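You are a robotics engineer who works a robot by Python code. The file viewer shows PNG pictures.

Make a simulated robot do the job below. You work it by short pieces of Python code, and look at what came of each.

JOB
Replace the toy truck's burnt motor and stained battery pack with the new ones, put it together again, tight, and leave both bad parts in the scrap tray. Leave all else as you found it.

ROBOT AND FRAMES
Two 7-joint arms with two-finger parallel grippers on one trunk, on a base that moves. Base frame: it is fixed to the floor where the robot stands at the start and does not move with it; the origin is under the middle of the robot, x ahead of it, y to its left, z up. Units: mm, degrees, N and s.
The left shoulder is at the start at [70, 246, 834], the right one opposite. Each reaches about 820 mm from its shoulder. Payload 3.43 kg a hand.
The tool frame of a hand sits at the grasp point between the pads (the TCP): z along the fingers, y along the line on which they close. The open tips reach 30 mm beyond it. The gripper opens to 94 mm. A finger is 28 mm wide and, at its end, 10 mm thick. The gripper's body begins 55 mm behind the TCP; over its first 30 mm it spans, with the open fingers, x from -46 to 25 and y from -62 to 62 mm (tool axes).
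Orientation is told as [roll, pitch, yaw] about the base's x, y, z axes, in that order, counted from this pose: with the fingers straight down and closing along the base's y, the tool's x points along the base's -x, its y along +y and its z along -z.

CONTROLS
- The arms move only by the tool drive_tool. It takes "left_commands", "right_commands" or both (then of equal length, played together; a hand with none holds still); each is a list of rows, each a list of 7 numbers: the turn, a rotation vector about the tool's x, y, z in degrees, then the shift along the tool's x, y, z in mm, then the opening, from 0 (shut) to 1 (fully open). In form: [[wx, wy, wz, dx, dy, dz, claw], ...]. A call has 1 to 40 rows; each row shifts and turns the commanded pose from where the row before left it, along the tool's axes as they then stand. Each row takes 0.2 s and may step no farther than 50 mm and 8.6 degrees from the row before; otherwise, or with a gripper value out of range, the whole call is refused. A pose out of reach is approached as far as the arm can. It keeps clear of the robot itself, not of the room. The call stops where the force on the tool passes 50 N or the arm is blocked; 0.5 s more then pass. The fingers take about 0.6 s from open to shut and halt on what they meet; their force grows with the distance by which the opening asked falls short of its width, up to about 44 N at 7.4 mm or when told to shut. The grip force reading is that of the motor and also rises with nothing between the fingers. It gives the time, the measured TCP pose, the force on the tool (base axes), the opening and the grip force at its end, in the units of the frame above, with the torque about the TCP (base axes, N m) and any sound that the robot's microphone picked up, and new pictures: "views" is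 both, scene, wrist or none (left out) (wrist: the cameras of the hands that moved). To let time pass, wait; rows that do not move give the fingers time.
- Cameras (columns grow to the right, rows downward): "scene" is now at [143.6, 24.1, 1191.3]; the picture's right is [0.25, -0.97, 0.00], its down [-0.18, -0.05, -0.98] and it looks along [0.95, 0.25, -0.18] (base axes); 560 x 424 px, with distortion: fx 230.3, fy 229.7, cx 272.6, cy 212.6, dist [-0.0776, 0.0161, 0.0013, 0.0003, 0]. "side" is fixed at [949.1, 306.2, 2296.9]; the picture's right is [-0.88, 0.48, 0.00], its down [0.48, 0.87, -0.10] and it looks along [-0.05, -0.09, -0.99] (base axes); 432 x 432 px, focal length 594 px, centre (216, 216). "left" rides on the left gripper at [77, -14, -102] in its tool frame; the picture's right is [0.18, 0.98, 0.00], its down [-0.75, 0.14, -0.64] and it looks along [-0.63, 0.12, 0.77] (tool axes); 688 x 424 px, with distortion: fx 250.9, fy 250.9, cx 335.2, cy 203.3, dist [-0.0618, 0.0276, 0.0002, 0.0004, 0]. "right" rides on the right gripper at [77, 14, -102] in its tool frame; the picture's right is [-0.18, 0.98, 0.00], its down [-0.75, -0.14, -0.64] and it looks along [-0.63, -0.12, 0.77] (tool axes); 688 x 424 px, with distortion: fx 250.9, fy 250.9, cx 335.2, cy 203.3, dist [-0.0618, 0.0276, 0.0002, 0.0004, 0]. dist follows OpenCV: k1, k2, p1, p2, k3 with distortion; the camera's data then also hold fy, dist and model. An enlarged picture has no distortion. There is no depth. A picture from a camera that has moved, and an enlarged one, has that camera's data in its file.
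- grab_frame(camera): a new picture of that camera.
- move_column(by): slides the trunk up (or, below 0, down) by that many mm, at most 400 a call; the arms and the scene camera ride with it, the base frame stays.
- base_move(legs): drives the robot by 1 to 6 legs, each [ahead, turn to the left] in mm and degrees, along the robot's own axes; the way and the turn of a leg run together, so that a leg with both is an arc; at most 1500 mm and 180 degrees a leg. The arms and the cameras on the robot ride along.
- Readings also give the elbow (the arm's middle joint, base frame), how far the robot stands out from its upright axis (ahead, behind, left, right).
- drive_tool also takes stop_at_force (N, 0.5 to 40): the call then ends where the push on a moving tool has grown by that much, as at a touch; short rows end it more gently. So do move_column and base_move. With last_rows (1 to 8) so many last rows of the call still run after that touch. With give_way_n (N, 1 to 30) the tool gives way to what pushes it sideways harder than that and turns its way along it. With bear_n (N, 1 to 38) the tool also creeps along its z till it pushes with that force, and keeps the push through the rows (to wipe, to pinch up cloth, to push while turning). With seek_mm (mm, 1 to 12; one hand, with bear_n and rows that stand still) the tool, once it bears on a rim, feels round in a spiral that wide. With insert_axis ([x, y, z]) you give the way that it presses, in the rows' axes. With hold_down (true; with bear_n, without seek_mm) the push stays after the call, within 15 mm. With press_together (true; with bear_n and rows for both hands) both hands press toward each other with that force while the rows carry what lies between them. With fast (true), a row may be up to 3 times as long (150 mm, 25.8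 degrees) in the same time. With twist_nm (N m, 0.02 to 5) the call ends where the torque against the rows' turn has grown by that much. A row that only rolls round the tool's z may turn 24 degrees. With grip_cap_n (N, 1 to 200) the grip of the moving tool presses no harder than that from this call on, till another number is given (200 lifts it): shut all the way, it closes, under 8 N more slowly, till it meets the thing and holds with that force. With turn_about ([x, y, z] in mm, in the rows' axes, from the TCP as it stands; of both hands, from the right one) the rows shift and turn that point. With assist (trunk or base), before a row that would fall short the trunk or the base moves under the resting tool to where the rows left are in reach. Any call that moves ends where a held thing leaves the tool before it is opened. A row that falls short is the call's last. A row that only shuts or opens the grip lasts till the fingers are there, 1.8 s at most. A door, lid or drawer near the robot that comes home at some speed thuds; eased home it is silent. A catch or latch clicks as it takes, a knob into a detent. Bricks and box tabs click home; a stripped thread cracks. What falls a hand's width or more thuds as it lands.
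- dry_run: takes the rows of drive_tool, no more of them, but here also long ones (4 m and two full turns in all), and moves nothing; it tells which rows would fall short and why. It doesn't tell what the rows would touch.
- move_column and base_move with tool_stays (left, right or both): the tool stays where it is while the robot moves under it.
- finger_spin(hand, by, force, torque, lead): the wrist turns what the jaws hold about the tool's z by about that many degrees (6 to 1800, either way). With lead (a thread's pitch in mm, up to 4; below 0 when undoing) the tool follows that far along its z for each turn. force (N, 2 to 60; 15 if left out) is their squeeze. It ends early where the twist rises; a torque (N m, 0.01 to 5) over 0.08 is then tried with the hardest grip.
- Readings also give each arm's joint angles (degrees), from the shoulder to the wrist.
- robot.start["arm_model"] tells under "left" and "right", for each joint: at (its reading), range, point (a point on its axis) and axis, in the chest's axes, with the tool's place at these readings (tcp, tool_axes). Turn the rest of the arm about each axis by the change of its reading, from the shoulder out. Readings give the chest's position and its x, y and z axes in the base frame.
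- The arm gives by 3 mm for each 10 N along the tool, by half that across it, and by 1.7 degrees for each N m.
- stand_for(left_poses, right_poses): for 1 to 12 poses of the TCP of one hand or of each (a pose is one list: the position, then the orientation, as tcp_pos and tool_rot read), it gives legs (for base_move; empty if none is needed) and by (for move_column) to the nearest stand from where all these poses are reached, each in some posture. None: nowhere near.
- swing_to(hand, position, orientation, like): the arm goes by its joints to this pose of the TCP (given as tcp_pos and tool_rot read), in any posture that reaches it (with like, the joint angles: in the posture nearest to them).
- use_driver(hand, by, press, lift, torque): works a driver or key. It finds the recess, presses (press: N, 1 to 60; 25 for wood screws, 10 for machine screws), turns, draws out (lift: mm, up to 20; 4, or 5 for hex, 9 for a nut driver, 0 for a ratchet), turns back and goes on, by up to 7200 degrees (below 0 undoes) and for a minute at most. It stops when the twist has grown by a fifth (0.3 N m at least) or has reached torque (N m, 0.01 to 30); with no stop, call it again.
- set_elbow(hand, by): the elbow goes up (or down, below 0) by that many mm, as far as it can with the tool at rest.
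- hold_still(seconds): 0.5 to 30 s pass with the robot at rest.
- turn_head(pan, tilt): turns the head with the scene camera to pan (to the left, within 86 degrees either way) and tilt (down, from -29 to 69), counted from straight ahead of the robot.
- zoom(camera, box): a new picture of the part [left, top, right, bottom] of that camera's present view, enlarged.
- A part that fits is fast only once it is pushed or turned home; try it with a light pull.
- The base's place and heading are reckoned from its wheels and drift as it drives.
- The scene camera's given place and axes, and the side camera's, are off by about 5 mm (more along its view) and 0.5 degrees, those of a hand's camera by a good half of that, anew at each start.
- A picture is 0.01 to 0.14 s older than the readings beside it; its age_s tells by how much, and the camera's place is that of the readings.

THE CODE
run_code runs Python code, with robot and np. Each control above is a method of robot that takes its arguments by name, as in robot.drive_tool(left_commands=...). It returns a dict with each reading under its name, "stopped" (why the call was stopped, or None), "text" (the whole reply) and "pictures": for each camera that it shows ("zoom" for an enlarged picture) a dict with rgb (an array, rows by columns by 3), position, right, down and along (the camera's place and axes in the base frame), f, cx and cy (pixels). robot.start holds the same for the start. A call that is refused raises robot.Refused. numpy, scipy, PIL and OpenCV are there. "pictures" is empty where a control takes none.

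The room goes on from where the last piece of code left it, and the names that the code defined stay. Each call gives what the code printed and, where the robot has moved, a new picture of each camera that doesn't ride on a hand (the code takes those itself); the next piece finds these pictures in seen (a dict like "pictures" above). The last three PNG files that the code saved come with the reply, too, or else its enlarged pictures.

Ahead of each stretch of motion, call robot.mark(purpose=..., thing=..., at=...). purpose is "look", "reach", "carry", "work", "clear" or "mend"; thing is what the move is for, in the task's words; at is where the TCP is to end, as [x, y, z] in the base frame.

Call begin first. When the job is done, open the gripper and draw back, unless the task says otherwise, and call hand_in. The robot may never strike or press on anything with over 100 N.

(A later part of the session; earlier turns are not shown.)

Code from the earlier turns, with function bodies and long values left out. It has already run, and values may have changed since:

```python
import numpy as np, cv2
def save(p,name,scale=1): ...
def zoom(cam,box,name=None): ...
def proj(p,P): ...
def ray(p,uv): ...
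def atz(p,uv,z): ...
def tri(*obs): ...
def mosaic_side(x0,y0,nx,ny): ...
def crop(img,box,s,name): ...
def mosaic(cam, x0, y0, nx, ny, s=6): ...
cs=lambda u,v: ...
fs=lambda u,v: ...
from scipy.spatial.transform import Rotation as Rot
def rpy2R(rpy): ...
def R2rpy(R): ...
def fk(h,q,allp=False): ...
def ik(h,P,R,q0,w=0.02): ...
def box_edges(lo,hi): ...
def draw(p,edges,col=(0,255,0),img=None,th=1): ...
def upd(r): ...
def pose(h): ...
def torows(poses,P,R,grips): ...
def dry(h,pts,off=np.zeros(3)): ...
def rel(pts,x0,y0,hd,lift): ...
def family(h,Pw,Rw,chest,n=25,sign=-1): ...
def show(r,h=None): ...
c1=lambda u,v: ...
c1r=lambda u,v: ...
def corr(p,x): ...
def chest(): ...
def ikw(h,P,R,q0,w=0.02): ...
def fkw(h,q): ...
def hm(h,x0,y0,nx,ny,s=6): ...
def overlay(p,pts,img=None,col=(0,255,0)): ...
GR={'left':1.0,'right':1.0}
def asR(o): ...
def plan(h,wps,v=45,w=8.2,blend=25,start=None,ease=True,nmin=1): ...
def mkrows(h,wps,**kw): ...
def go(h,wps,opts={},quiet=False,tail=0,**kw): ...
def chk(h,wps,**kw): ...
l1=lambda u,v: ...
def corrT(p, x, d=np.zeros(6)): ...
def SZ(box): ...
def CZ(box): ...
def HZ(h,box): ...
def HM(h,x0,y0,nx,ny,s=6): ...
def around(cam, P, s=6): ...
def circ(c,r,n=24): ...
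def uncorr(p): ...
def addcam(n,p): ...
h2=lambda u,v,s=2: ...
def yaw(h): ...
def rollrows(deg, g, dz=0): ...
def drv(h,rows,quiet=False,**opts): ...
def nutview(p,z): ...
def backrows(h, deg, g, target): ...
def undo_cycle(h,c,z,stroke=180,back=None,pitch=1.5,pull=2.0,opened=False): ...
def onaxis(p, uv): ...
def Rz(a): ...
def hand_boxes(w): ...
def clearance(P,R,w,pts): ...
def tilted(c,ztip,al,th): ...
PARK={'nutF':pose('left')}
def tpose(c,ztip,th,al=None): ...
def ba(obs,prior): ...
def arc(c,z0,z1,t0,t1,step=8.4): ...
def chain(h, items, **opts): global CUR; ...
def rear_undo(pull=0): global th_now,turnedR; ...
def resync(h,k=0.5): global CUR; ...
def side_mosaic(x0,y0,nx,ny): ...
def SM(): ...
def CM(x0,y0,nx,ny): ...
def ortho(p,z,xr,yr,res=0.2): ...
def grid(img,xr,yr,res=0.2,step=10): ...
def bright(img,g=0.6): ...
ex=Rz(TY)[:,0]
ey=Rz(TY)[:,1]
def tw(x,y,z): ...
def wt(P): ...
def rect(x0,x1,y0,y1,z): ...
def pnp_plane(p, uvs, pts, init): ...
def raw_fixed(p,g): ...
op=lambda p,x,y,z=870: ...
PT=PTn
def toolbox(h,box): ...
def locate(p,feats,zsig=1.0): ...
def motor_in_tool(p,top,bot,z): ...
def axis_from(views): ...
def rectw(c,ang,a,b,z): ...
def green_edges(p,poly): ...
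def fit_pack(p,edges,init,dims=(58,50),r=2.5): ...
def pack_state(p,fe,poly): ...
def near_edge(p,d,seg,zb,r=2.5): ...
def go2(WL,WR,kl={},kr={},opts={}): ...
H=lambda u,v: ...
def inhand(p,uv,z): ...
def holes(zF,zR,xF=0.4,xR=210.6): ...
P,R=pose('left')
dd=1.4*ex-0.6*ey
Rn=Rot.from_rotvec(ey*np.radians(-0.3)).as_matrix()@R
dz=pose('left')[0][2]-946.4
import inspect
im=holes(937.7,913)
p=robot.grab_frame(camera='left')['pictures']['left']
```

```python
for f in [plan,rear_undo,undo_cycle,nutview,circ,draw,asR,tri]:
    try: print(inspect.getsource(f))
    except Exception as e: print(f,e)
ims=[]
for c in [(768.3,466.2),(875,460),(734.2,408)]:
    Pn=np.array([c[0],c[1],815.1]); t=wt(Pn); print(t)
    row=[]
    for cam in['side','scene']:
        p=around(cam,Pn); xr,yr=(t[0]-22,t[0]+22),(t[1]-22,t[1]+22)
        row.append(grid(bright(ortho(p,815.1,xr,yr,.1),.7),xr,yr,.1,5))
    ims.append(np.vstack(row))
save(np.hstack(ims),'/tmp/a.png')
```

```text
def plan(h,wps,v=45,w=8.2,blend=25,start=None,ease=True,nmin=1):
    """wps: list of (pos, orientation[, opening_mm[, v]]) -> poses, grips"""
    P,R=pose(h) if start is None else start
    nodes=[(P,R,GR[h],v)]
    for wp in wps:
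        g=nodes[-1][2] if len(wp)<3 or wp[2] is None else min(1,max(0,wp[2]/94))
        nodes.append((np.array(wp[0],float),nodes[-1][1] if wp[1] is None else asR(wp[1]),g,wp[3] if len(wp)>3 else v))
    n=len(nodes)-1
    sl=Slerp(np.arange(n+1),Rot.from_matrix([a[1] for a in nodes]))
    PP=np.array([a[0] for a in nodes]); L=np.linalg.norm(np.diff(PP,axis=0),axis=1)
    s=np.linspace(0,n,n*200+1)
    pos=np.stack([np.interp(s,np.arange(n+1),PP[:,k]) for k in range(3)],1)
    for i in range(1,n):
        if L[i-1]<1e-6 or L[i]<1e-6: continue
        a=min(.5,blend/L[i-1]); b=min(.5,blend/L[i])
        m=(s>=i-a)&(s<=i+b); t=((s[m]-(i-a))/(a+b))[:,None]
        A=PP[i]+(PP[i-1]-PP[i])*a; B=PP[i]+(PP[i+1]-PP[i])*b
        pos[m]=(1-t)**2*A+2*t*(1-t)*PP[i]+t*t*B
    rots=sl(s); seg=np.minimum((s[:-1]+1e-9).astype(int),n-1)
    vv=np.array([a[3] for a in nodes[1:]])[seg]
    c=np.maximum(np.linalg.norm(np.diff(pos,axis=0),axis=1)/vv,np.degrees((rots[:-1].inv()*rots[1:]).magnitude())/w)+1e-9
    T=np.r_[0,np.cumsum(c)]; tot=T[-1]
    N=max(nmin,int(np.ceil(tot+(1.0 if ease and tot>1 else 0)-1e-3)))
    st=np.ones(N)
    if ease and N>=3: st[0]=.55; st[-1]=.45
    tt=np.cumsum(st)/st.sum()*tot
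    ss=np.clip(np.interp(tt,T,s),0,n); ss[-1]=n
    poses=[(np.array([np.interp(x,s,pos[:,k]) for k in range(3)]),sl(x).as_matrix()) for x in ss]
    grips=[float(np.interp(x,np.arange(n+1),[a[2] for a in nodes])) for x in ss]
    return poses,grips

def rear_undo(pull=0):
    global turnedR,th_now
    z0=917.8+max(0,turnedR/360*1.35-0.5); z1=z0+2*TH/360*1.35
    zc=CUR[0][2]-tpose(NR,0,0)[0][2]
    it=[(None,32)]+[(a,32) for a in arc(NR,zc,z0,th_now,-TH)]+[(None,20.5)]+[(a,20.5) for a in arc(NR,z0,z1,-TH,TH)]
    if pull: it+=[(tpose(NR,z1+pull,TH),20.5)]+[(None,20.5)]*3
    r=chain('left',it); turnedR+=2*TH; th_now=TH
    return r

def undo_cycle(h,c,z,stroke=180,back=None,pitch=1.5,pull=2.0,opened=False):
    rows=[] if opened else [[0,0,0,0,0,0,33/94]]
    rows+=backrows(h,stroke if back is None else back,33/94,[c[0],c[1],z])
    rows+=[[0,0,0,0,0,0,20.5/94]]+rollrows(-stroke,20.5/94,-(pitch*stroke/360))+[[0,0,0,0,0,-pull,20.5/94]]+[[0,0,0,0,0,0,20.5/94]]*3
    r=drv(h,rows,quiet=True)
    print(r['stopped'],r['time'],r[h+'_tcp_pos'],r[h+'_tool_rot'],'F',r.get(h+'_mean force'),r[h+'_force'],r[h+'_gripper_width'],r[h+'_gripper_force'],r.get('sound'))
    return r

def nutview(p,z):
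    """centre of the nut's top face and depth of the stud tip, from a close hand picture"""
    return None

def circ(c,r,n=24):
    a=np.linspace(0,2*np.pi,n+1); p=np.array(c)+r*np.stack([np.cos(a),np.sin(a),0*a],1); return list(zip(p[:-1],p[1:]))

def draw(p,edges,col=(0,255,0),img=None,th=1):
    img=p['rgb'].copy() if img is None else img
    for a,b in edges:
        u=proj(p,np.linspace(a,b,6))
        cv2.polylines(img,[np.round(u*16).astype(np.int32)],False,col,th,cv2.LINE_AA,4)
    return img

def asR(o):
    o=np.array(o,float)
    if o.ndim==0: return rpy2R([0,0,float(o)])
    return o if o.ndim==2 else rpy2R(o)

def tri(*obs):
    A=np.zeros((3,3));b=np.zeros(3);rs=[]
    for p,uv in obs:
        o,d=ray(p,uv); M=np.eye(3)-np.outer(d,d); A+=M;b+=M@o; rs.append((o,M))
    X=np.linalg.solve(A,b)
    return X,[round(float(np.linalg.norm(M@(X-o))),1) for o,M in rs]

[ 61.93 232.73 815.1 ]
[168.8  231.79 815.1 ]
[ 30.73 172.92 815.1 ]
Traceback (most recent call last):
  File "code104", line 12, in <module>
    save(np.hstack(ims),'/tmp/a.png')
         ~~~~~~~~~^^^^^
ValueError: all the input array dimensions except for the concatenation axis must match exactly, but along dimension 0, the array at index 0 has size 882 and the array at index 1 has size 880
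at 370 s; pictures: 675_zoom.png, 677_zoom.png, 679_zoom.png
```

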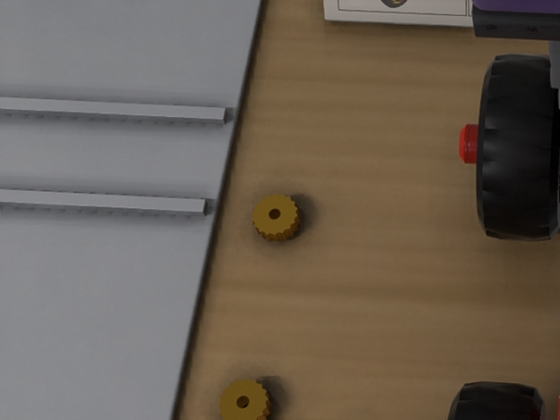

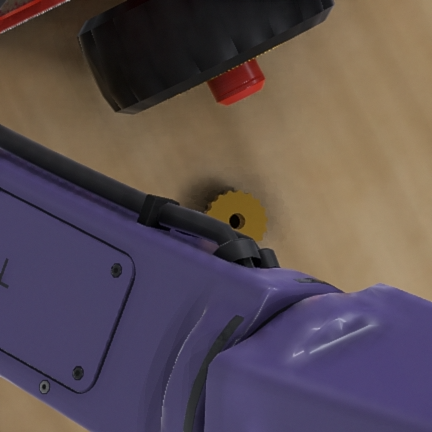

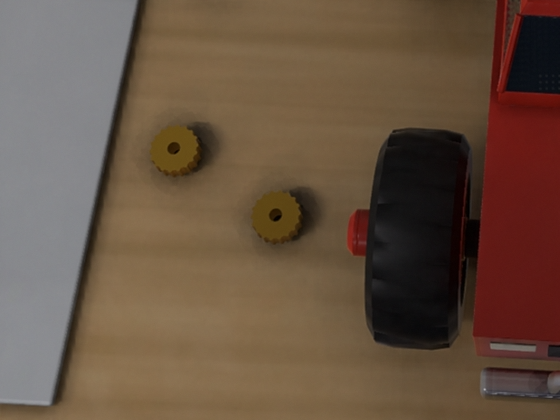

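```python
ims=[]
for c in [(768.3,466.2),(875,460),(734.2,408)]:
    Pn=np.array([c[0],c[1],815.1]); t=np.round(wt(Pn))
    row=[]
    for cam in['side','scene']:
        p=around(cam,Pn); xr,yr=(t[0]-22,t[0]+22),(t[1]-22,t[1]+22)
        row.append(grid(bright(ortho(p,815.1,xr,yr,.1),.7),xr,yr,.1,5)[:440,:440])
    ims.append(np.vstack(row))
save(np.hstack(ims),'/tmp/a.png')
```

```text
at 370 s; pictures: a.png
```

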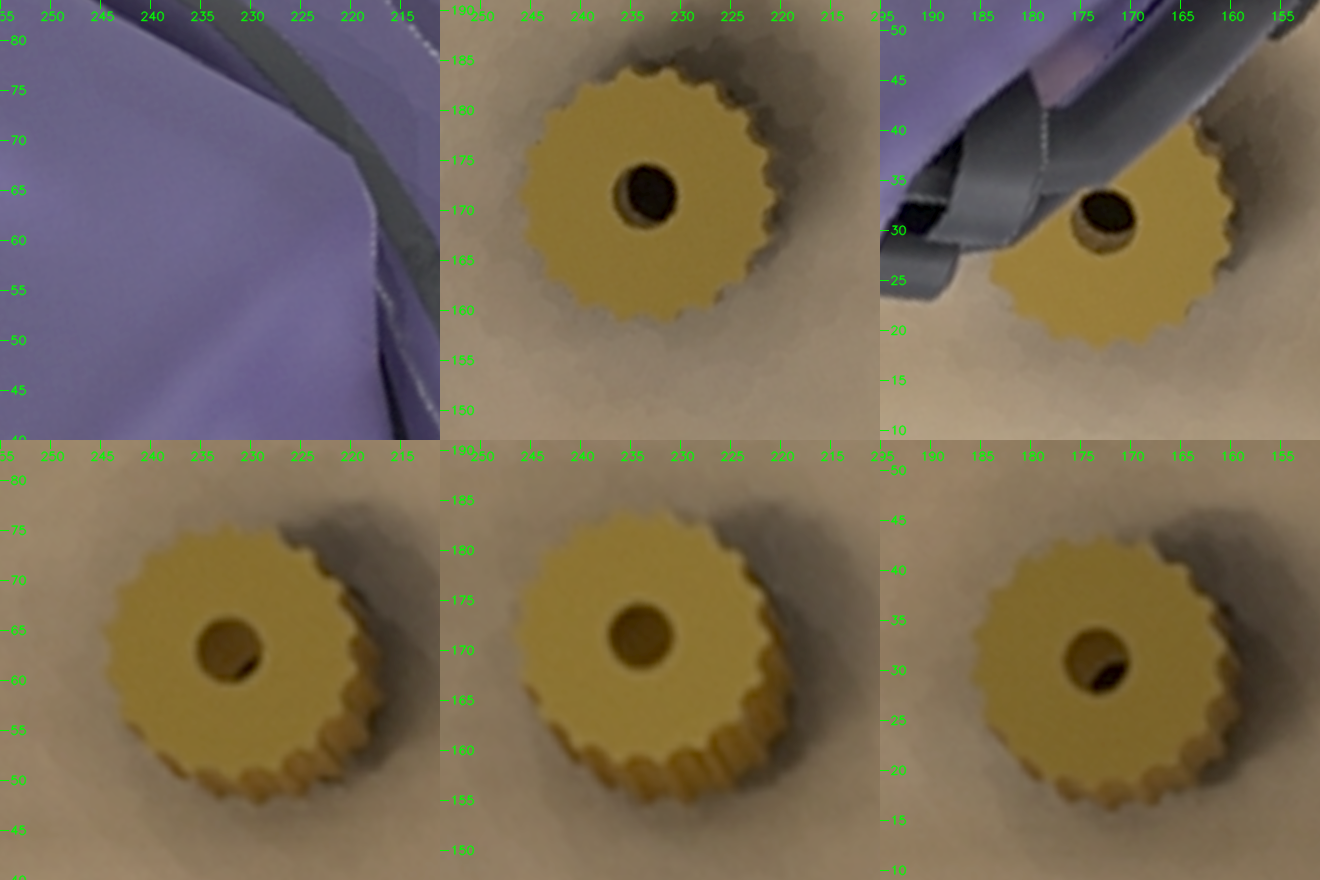

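```python
nF=tw(62.9,232.0,815.1); nR=tw(171.4,233.7,815.1); print(nF,nR)
P,R=pose('left')
robot.mark(purpose='work',thing='truck body',at=[float(P[0]),float(P[1]),float(P[2]-1.5)])
r=drv('left',[[0,0,0,0,0,0.8,0],[0,0,0,0,0,0.8,0],[0,0,0,0,0,0,0]])
print(r['text'][:600])
```

```text
[769.24 465.42 815.1 ] [877.69 461.78 815.1 ]
stopped=None; time=370.7; Ltcp_pos=[895.6, 286.7, 946.7]; Ltool_rot=[-0.5, 0.5, -3.1]; Lforce=[-0.2, -0.1, 1.8]; Ltorque=[-0.09, -0.2, 0.04]; Lgripper_width=2.4; Lgripper_force=44.1; Ljoint angles=[125.1, -4.2, 38.0, 94.4, -27.5, -51.7, 69.7]
  extra {"left joints allow a turn about the tool's z of": [280.0, -70.0]}
time: 370.7
left_tcp_pos: [895.6, 286.7, 946.7]
left_tool_rot: [-0.5, 0.5, -3.1]
left_force: [-0.2, -0.1, 1.8]
left_torque: [-0.09, -0.2, 0.04]
left_gripper_width: 2.4
left_gripper_force: 44.1
left_joint angles: [125.1, -4.2, 38.0, 94.4, -27.5, -51.7, 69.7]
left_elbow: [754.2, 496.7, 1358.5]
right_tcp_pos: [831.0, -109.5, 1009.5]
right_tool_rot: [-0.2, 0.3, 50.3]
right_force: [0.4, -0.3, -0.7]
right_torque: [0.0, 0.02, -0.03]
right_gripper_width: 79.1
right_gripper_force: 0.0
right_joint angles: [99.5, 92.0, 78.3, 121.8, -57.4, -107.4, 13.8]
right_elbow: [523.9, -251.1, 1212.4]
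left joints all
at 371 s; pictures: scene, side
```

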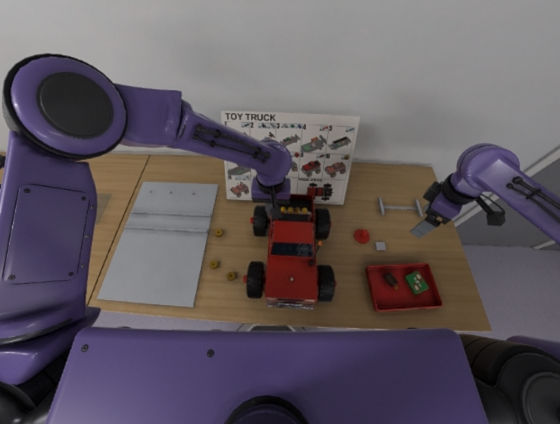

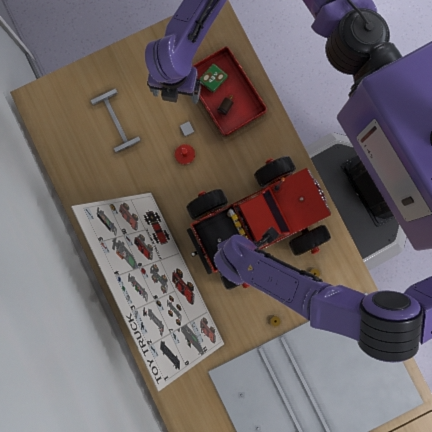

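```python
P,R=pose('left')
robot.mark(purpose='clear',thing='truck body',at=[float(P[0]+2),float(P[1]),float(P[2]+45)])
wps=[(P+[2,0,45],None,16,25)]
r=drv('left',[[0,0,0,0,0,0,16/94]],quiet=True); print(r['left_force'],r['left_gripper_width'],r['left_tcp_pos'])
P,R=pose('left')
wps=[(P+[2,0,55],None,16,25),([800,450,985],-14,36),([nF[0],nF[1],915],-18,38),([nF[0],nF[1],858],-18,38,30)]
print(chk('left',wps))
robot.mark(purpose='reach',thing='front thumb nut',at=[float(nF[0]),float(nF[1]),858.])
r=go('left',wps,opts=dict())
U1=HZ('left',[180,60,524,272]); 
img=draw(U1,circ(nF,12.5)+circ(nF,3.3)); save(img,'/tmp/a.png',2)
save(holes(937.7,913),'/tmp/b.png')
```

```text
[0.8, -0.4, 0.3] 16.2 [895.2, 286.2, 945.7]
every row is in reach
stopped=None; time=374.2; Ltcp_pos=[767.7, 466.4, 857.5]; Ltool_rot=[0.1, -0.1, -17.9]; Lforce=[-0.6, 0.0, 0.4]; Ltorque=[0.03, 0.0, -0.01]; Lgripper_width=38.3; Lgripper_force=0.0; Ljoint angles=[131.0, -5.9, 11.3, 130.4, -84.2, -5.5, 80.7]
  extra {"left joints allow a turn about the tool's z of": [250.0, -250.0]}
at 374 s; pictures: scene, side, a.png, b.png
```

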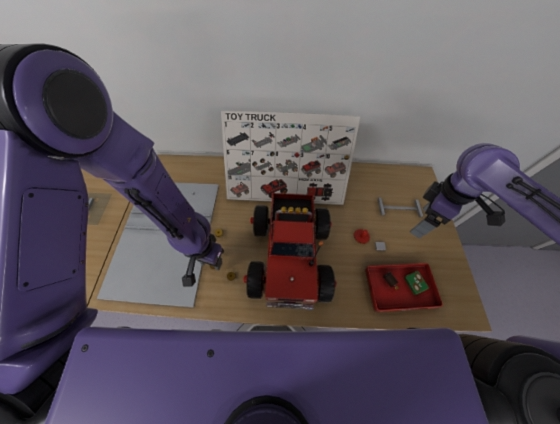

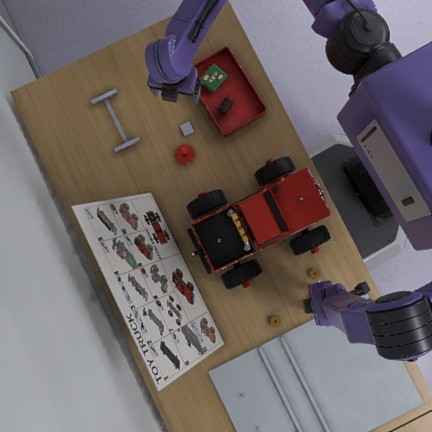

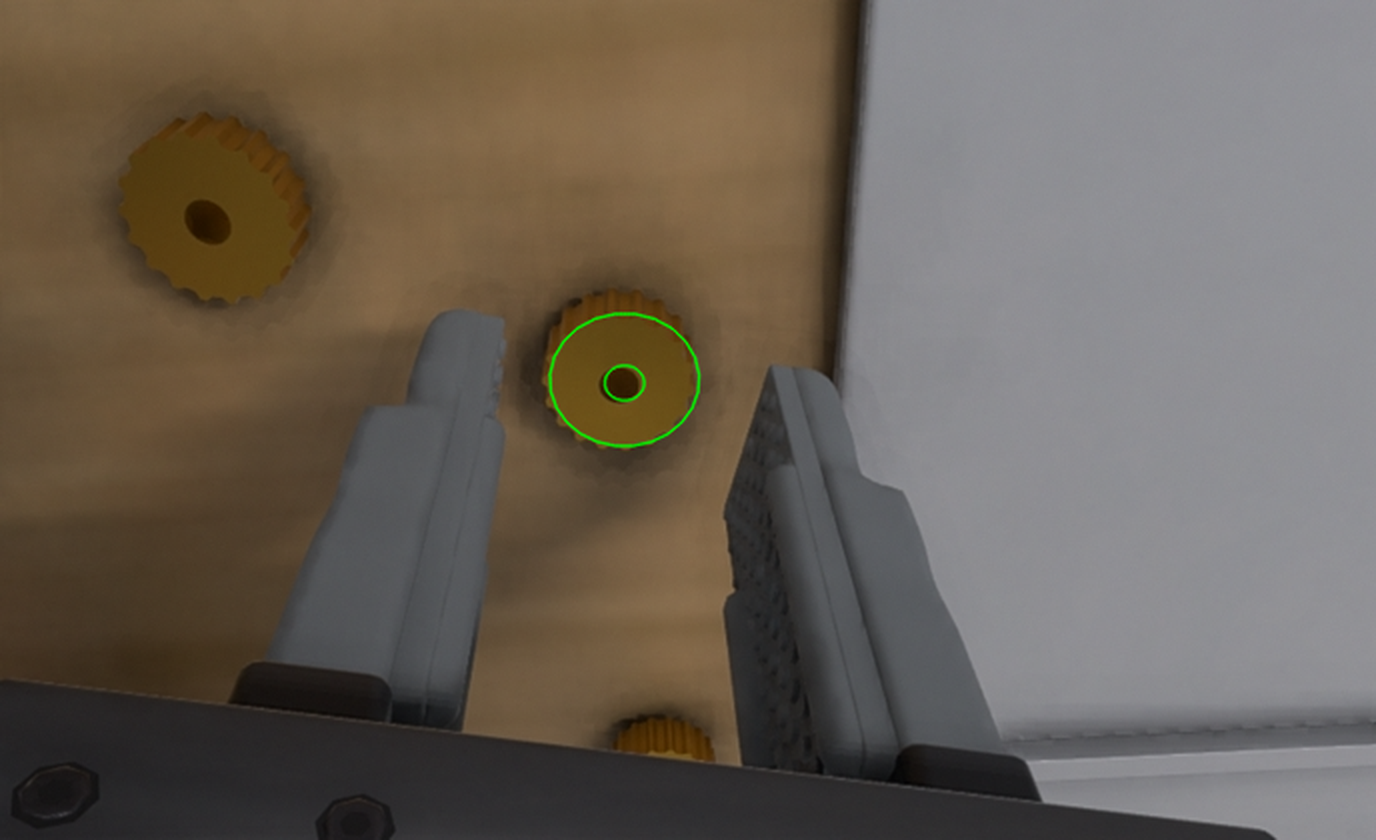

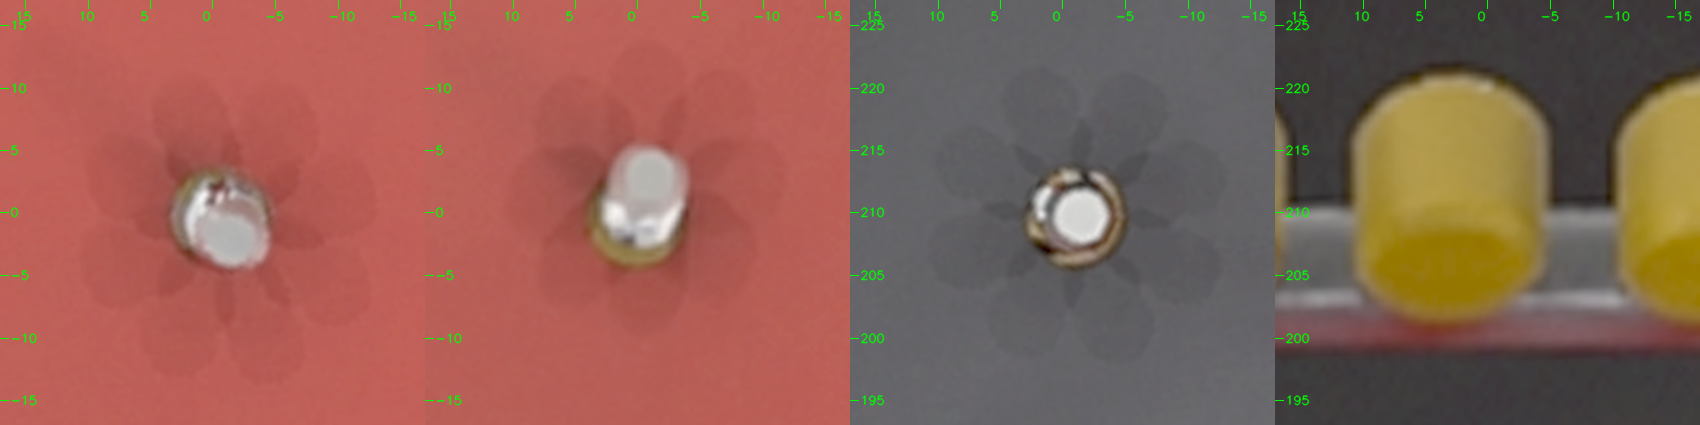

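```python
p=around('scene',tw(120,0,940),2.6)
img=bright(p['rgb'],.7)
for k in['ant','antbase','hoodFR','hoodFL','bedRR','bedRL','floorRR','floorRL','roofFL','roofRL','lamp1','lamp4']:
    u=proj(p,PT[k])[0]; cv2.circle(img,(int(round(u[0]*16)),int(round(u[1]*16))),24,(0,255,0),1,cv2.LINE_AA,4)
save(img,'/tmp/a.png',2.5)
q=CZ([215,105,365,215]); save(bright(q['rgb'],.8),'/tmp/b.png',2.5)
print(atz(U1,h2(621,383),815.1), pose('left')[0])
```

```text
[769.21 464.91 815.1 ] [767.7 466.4 857.5]
at 374 s; pictures: a.png, b.png
```

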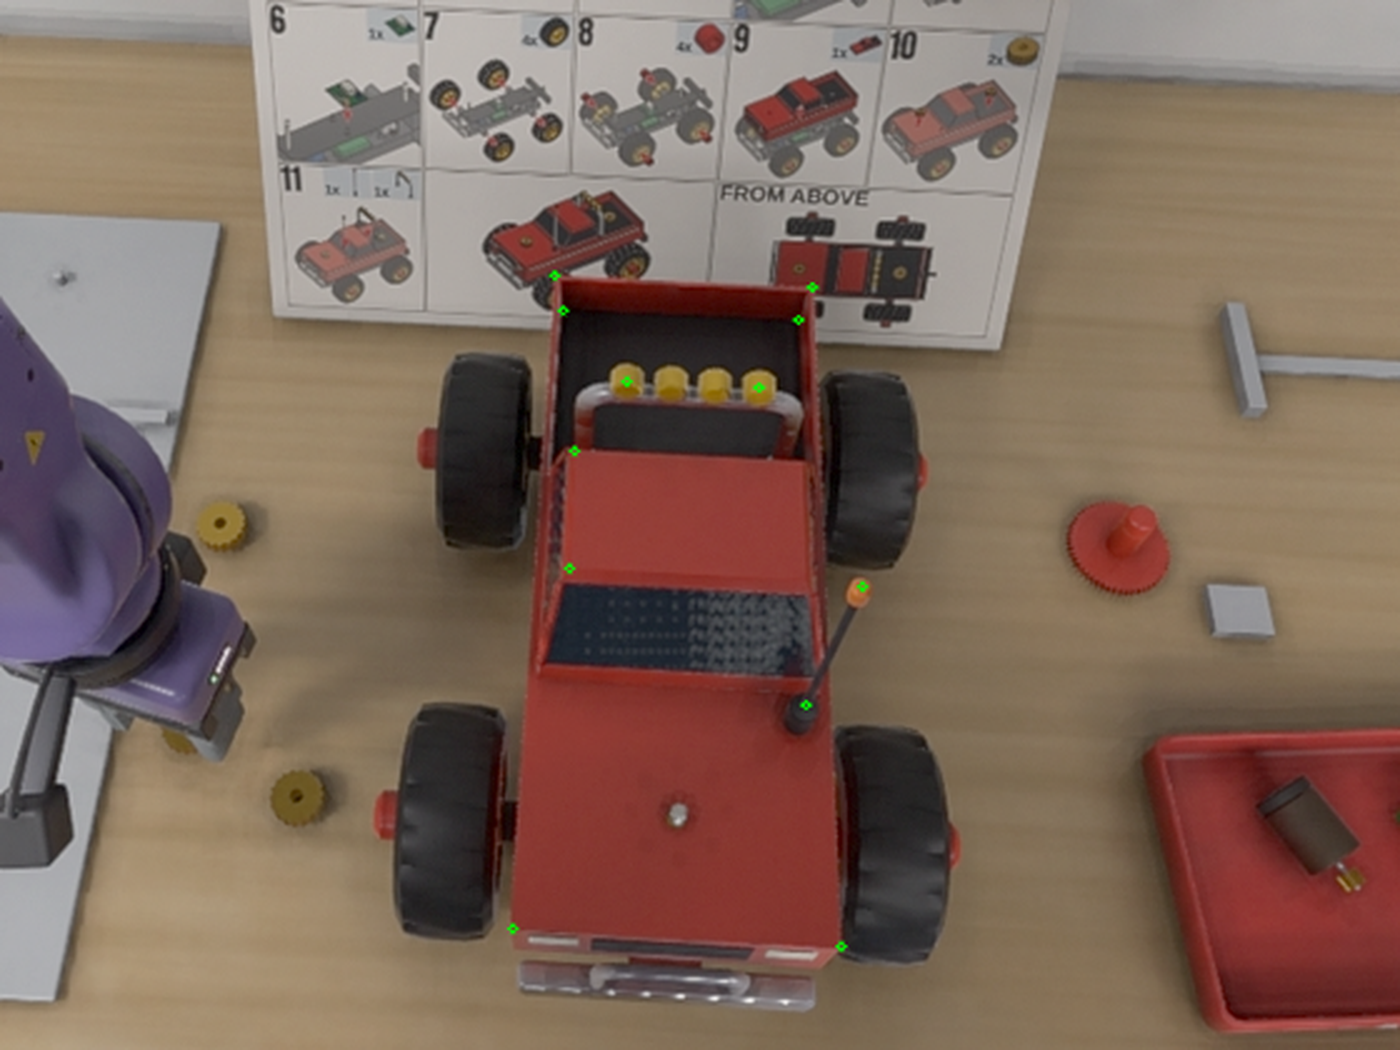

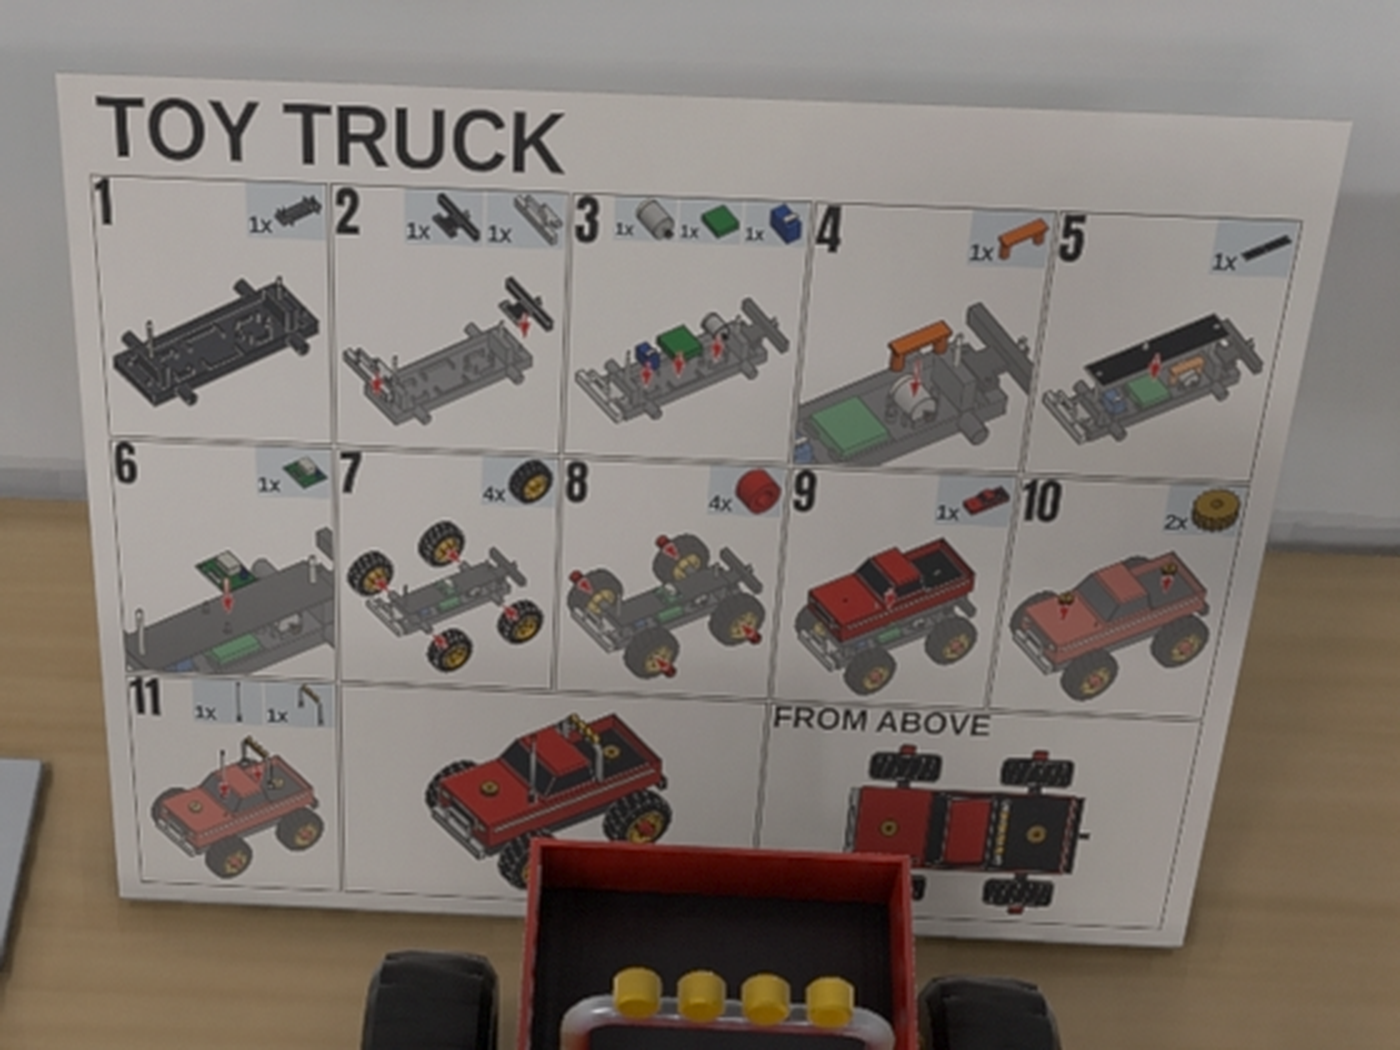

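```python
robot.mark(purpose='reach',thing='front thumb nut',at=[769.2,464.9,834.8])
r=go('left',[([769.2,464.9,845],-18,36,16),([769.2,464.9,834.8],-18,34,8)])
U2=HZ('left',[230,90,460,232]); 
P,R=pose('left')
img=draw(U2,circ([P[0],P[1],815.1],12.5)+circ([P[0],P[1],815.1],3.3)); save(img,'/tmp/a.png',2)
```

```text
stopped=None; time=375.7; Ltcp_pos=[769.8, 463.3, 833.6]; Ltool_rot=[0.1, 0.0, -18.0]; Lforce=[-0.2, 0.1, 0.9]; Ltorque=[0.0, -0.02, 0.03]; Lgripper_width=33.9; Lgripper_force=0.2; Ljoint angles=[125.0, -3.2, 11.8, 127.1, -100.7, -9.3, 96.9]
  extra {"left joints allow a turn about the tool's z of": [330.0, -80.0]}
at 376 s; pictures: scene, side, a.png
```

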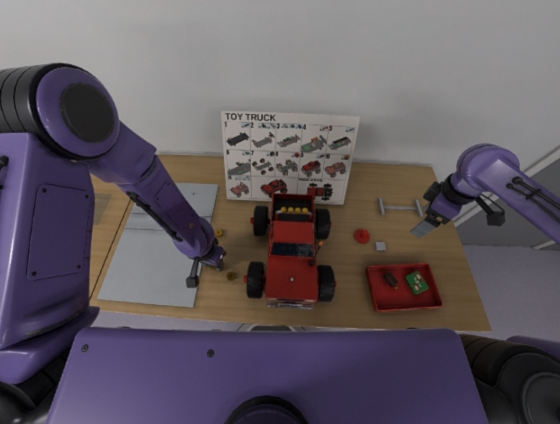

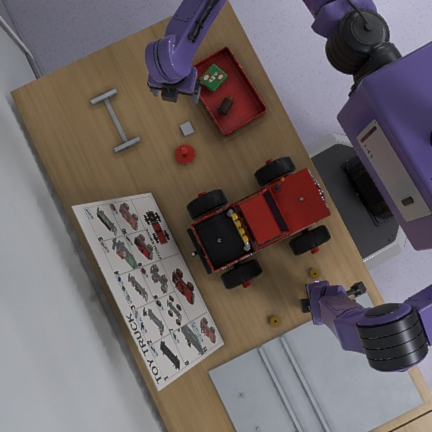

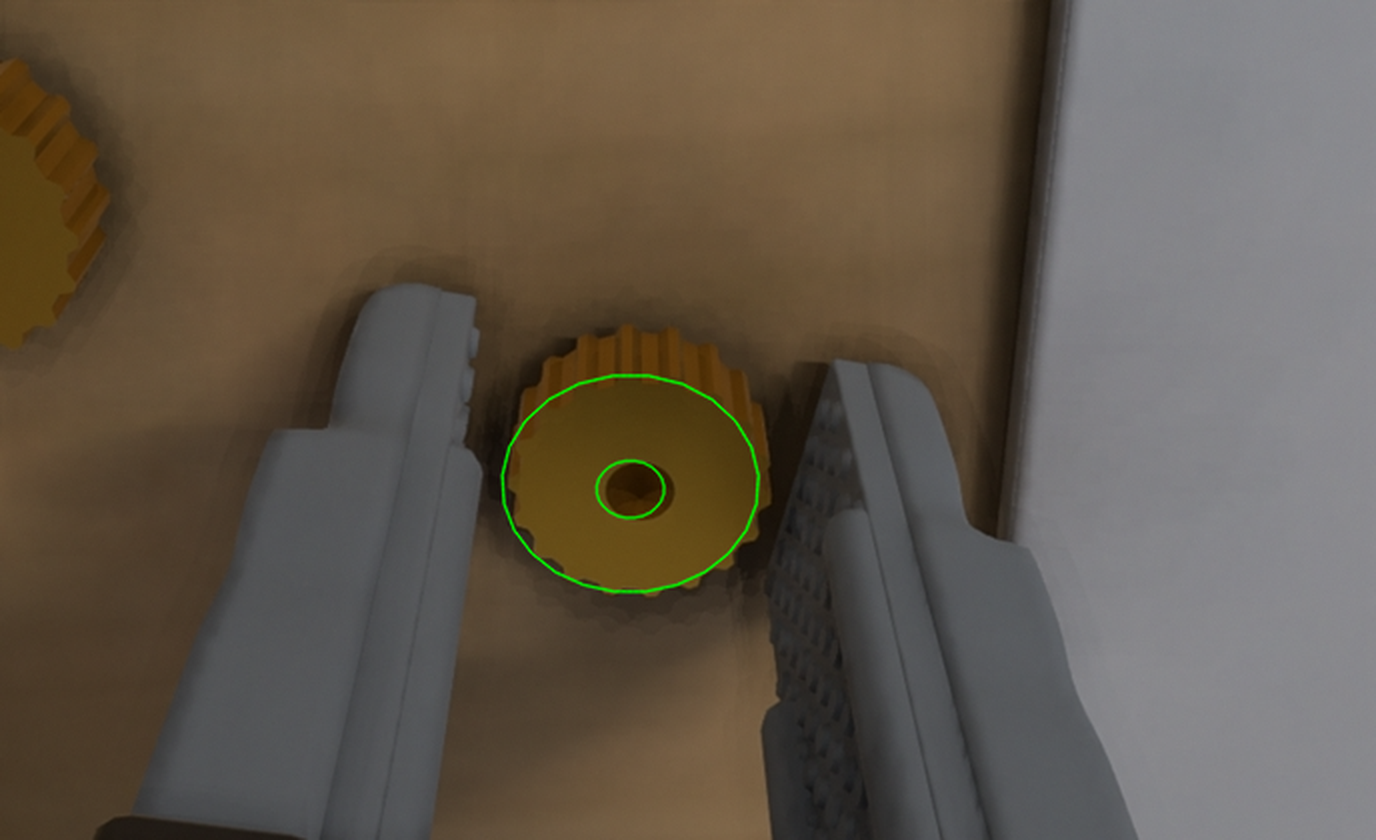

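```python
r=drv('left',[[0,0,0,0,0,0,20.5/94]])
U3=HZ('left',[230,90,460,232]); save(U3,'/tmp/a.png',2)
SF=tw(0.3,-0.8,950); print(SF)
wps=[([767,458,935],None,None),([705,335,1000],None,None),([SF[0],SF[1],1000],-18,None,35),([SF[0],SF[1],987],-18,None,10)]
print(chk('left',wps,blend=40))
if 22<r['left_gripper_width']<26:
    robot.mark(purpose='carry',thing='front thumb nut',at=[float(SF[0]),float(SF[1]),987.])
    r=go('left',wps,blend=40)
    U4=HZ('left',[230,90,460,232]); save(draw(U4,circ(SF,2.15)),'/tmp/b.png',2)
    c=around('scene',SF); save(draw(c,circ(SF,2.15)),'/tmp/c.png',2)
```

```text
stopped=None; time=376.5; Ltcp_pos=[769.9, 463.2, 833.4]; Ltool_rot=[0.1, 0.0, -18.0]; Lforce=[1.0, 0.0, 0.6]; Ltorque=[0.0, -0.02, -0.01]; Lgripper_width=24.0; Lgripper_force=21.3; Ljoint angles=[125.0, -3.3, 11.7, 127.1, -100.6, -9.2, 96.8]
  extra {'left_mean force': [-0.06, 0.23, 0.02], 'right_mean force': [-0.21, 0.13, -0.15], "left joints allow a turn about the tool's z of": [330.0, -80.0]}
[695.26 235.99 950.  ]
every row is in reach
stopped=None; time=379.3; Ltcp_pos=[695.5, 237.1, 989.9]; Ltool_rot=[-0.2, -0.2, -17.9]; Lforce=[0.1, 0.0, -0.6]; Ltorque=[-0.02, -0.01, 0.0]; Lgripper_width=24.1; Lgripper_force=21.3; Ljoint angles=[145.0, -10.5, 57.7, 122.7, -31.2, -42.9, 84.0]
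  extra {"left joints allow a turn about the tool's z of": [330.0, -40.0]}
at 379 s; pictures: scene, side, a.png, b.png, c.png
```

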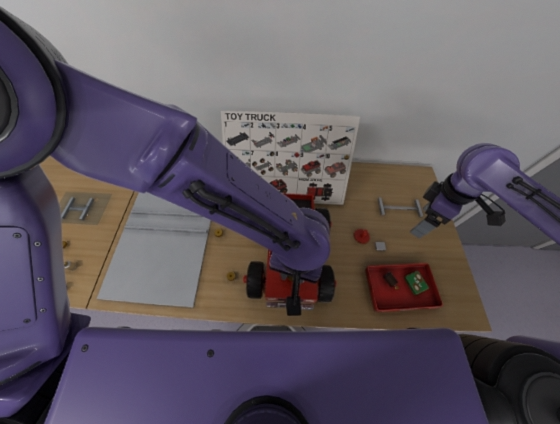

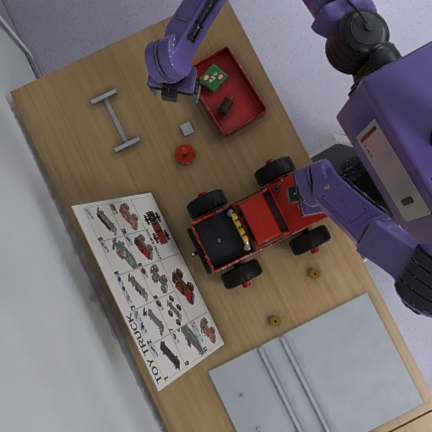

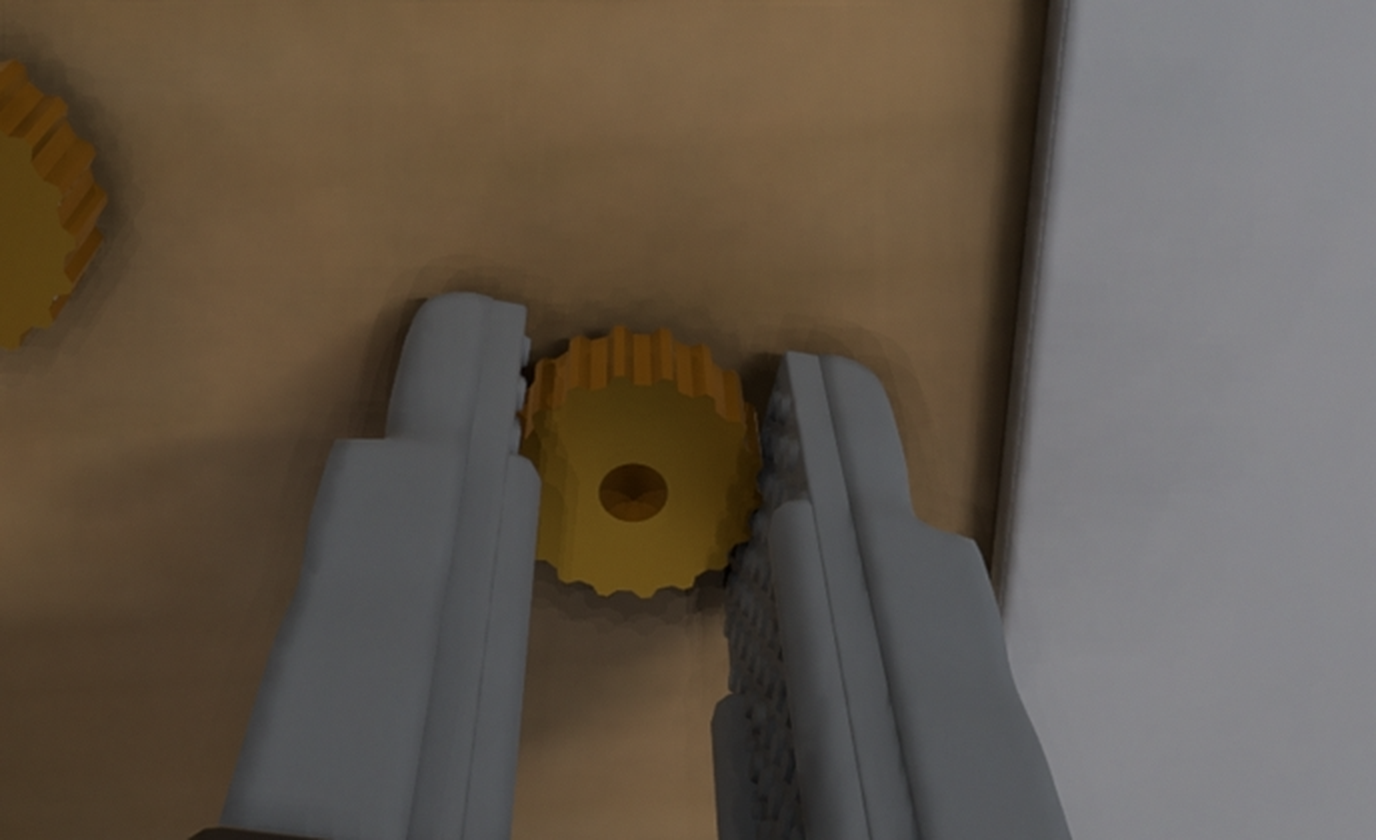

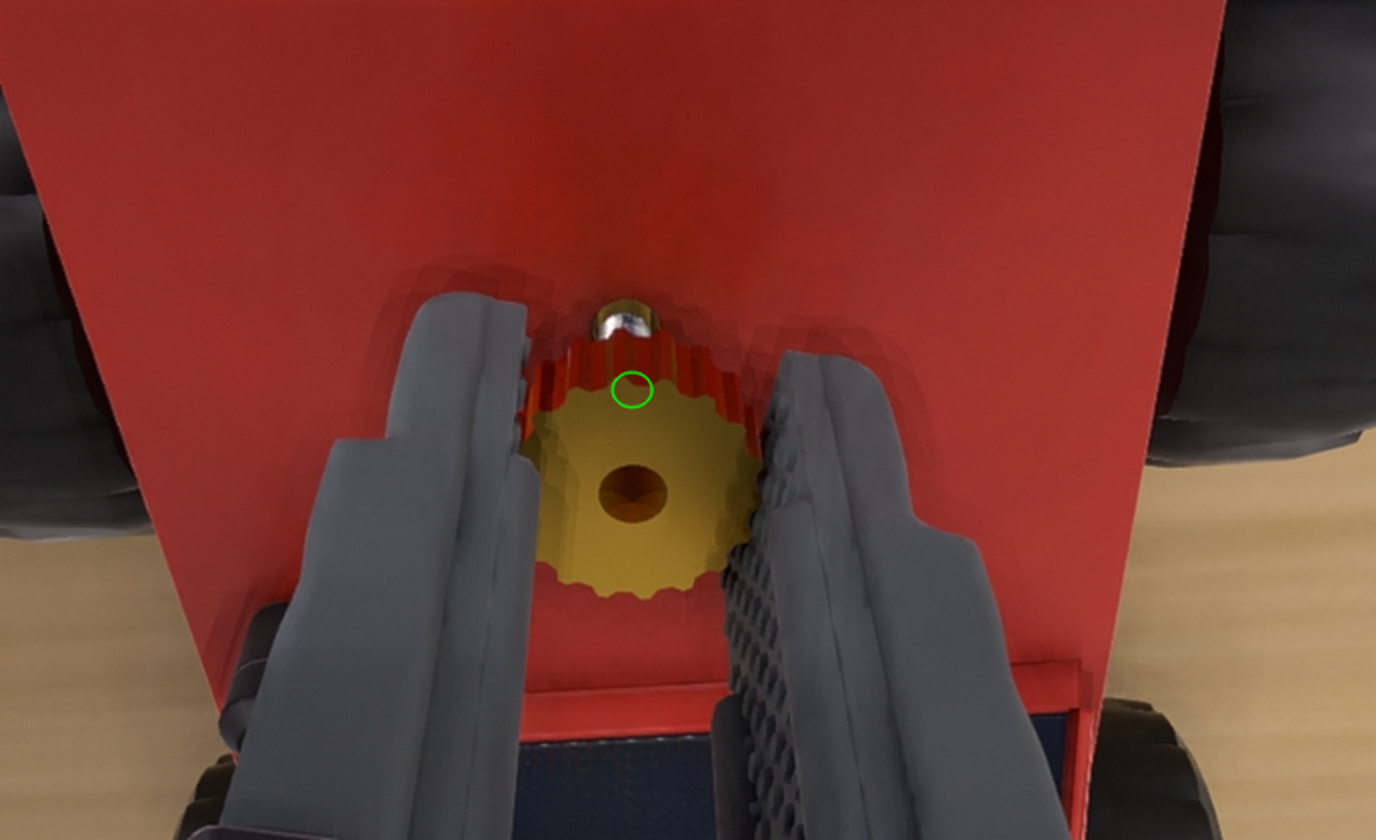

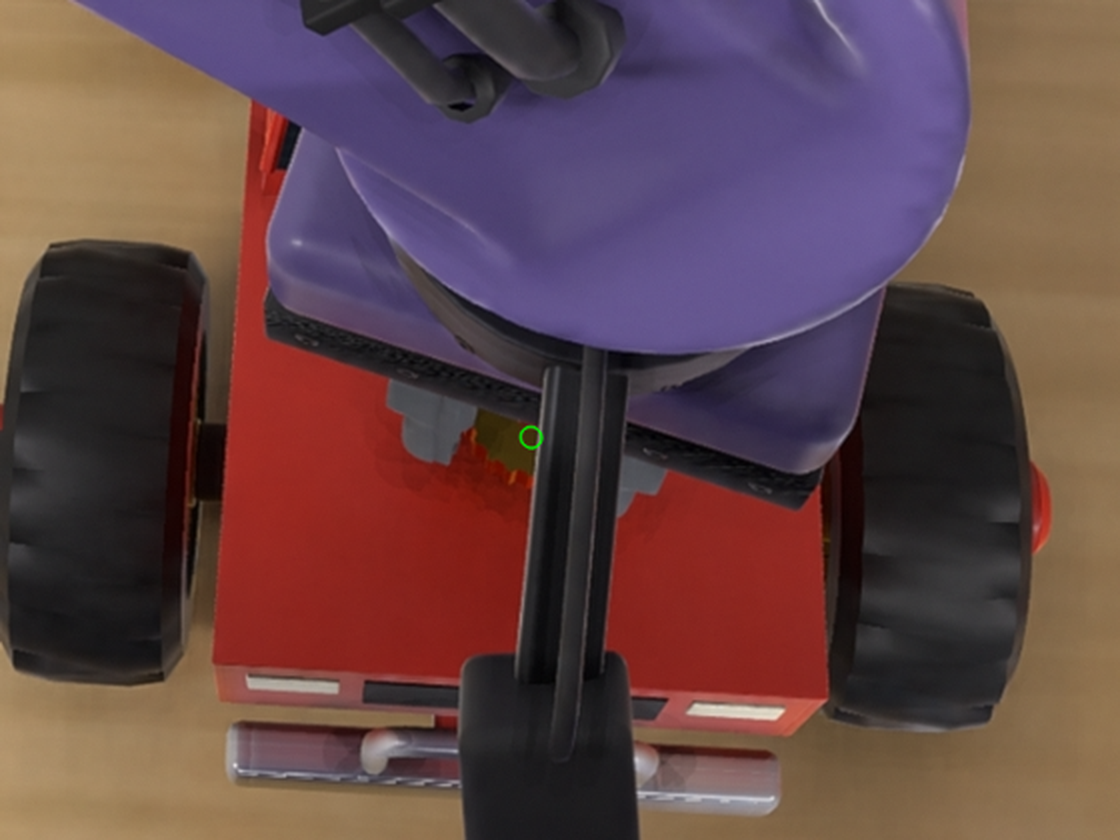

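```python
U5=HZ('left',[300,120,380,200])
img=bright(U5['rgb'],.7)
hole=tw(-0.3,-0.6,937.7)
img=draw(U5,circ(hole,4.0,36)+circ([SF[0],SF[1],937.7],3.0,36),img=img)
save(img,'/tmp/a.png',2)
print('nut in hand',inhand(U4,h2(633,493),18.4), inhand(U3,h2(633,492),18.4))
print(atz(U4,h2(626,329),937.7),hole,pose('left')[0])
```

```text
nut in hand [ 0.63 -1.09 18.4 ] [-0.2   0.37 18.4 ]
[694.24 235.45 937.7 ] [694.67 236.22 937.7 ] [695.5 237.1 989.9]
at 379 s; pictures: a.png
```

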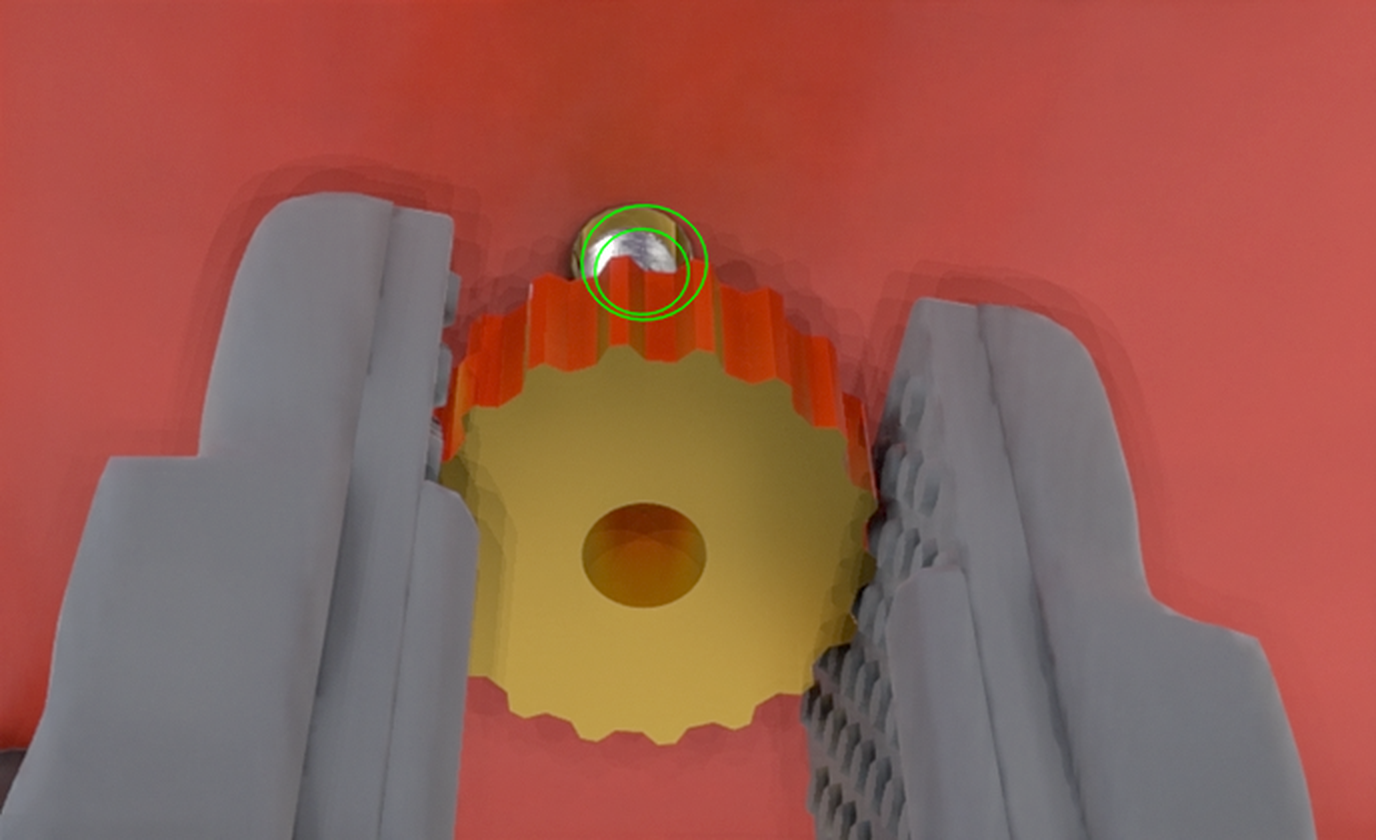

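```python
P,R=pose('left')
for zt in [987.5,989,990]:
    n=inhand(U5,h2(644,555),18.4); s=inhand(U5,h2(633,272),zt-937.7); print(zt,n,s,R@(s-n))
print(atz(U5,h2(633,272),937.7), P+R@inhand(U5,h2(644,555),18.4))
# depth from the apparent size of the hood's corners etc.
U6=HZ('left',[0,0,688,424]); img=U6['rgb'].copy()
for k in['hoodFR','hoodFL','antbase','spare']:
    u=proj(U6,PT[k])[0]; print(k,u); cv2.circle(img,(int(round(u[0]*16)),int(round(u[1]*16))),24,(0,255,0),1,cv2.LINE_AA,4)
save(img,'/tmp/a.png',2)
```

```text
987.5 [ 0.51 -1.06 18.4 ] [ 1.15 -1.71 49.8 ] [ -0.73  -0.56 -31.4 ]
989 [ 0.51 -1.06 18.4 ] [ 0.39 -1.57 51.3 ] [  0.03  -0.67 -32.9 ]
990 [ 0.51 -1.06 18.4 ] [-0.11 -1.48 52.3 ] [  0.54  -0.73 -33.9 ]
[695.22 235.44 937.7 ] [694.73 236.17 971.5 ]
hoodFR [228.63  83.82]
hoodFL [441.78  65.49]
antbase [278.53 211.75]
spare [492.75 108.46]
at 379 s; pictures: a.png
```

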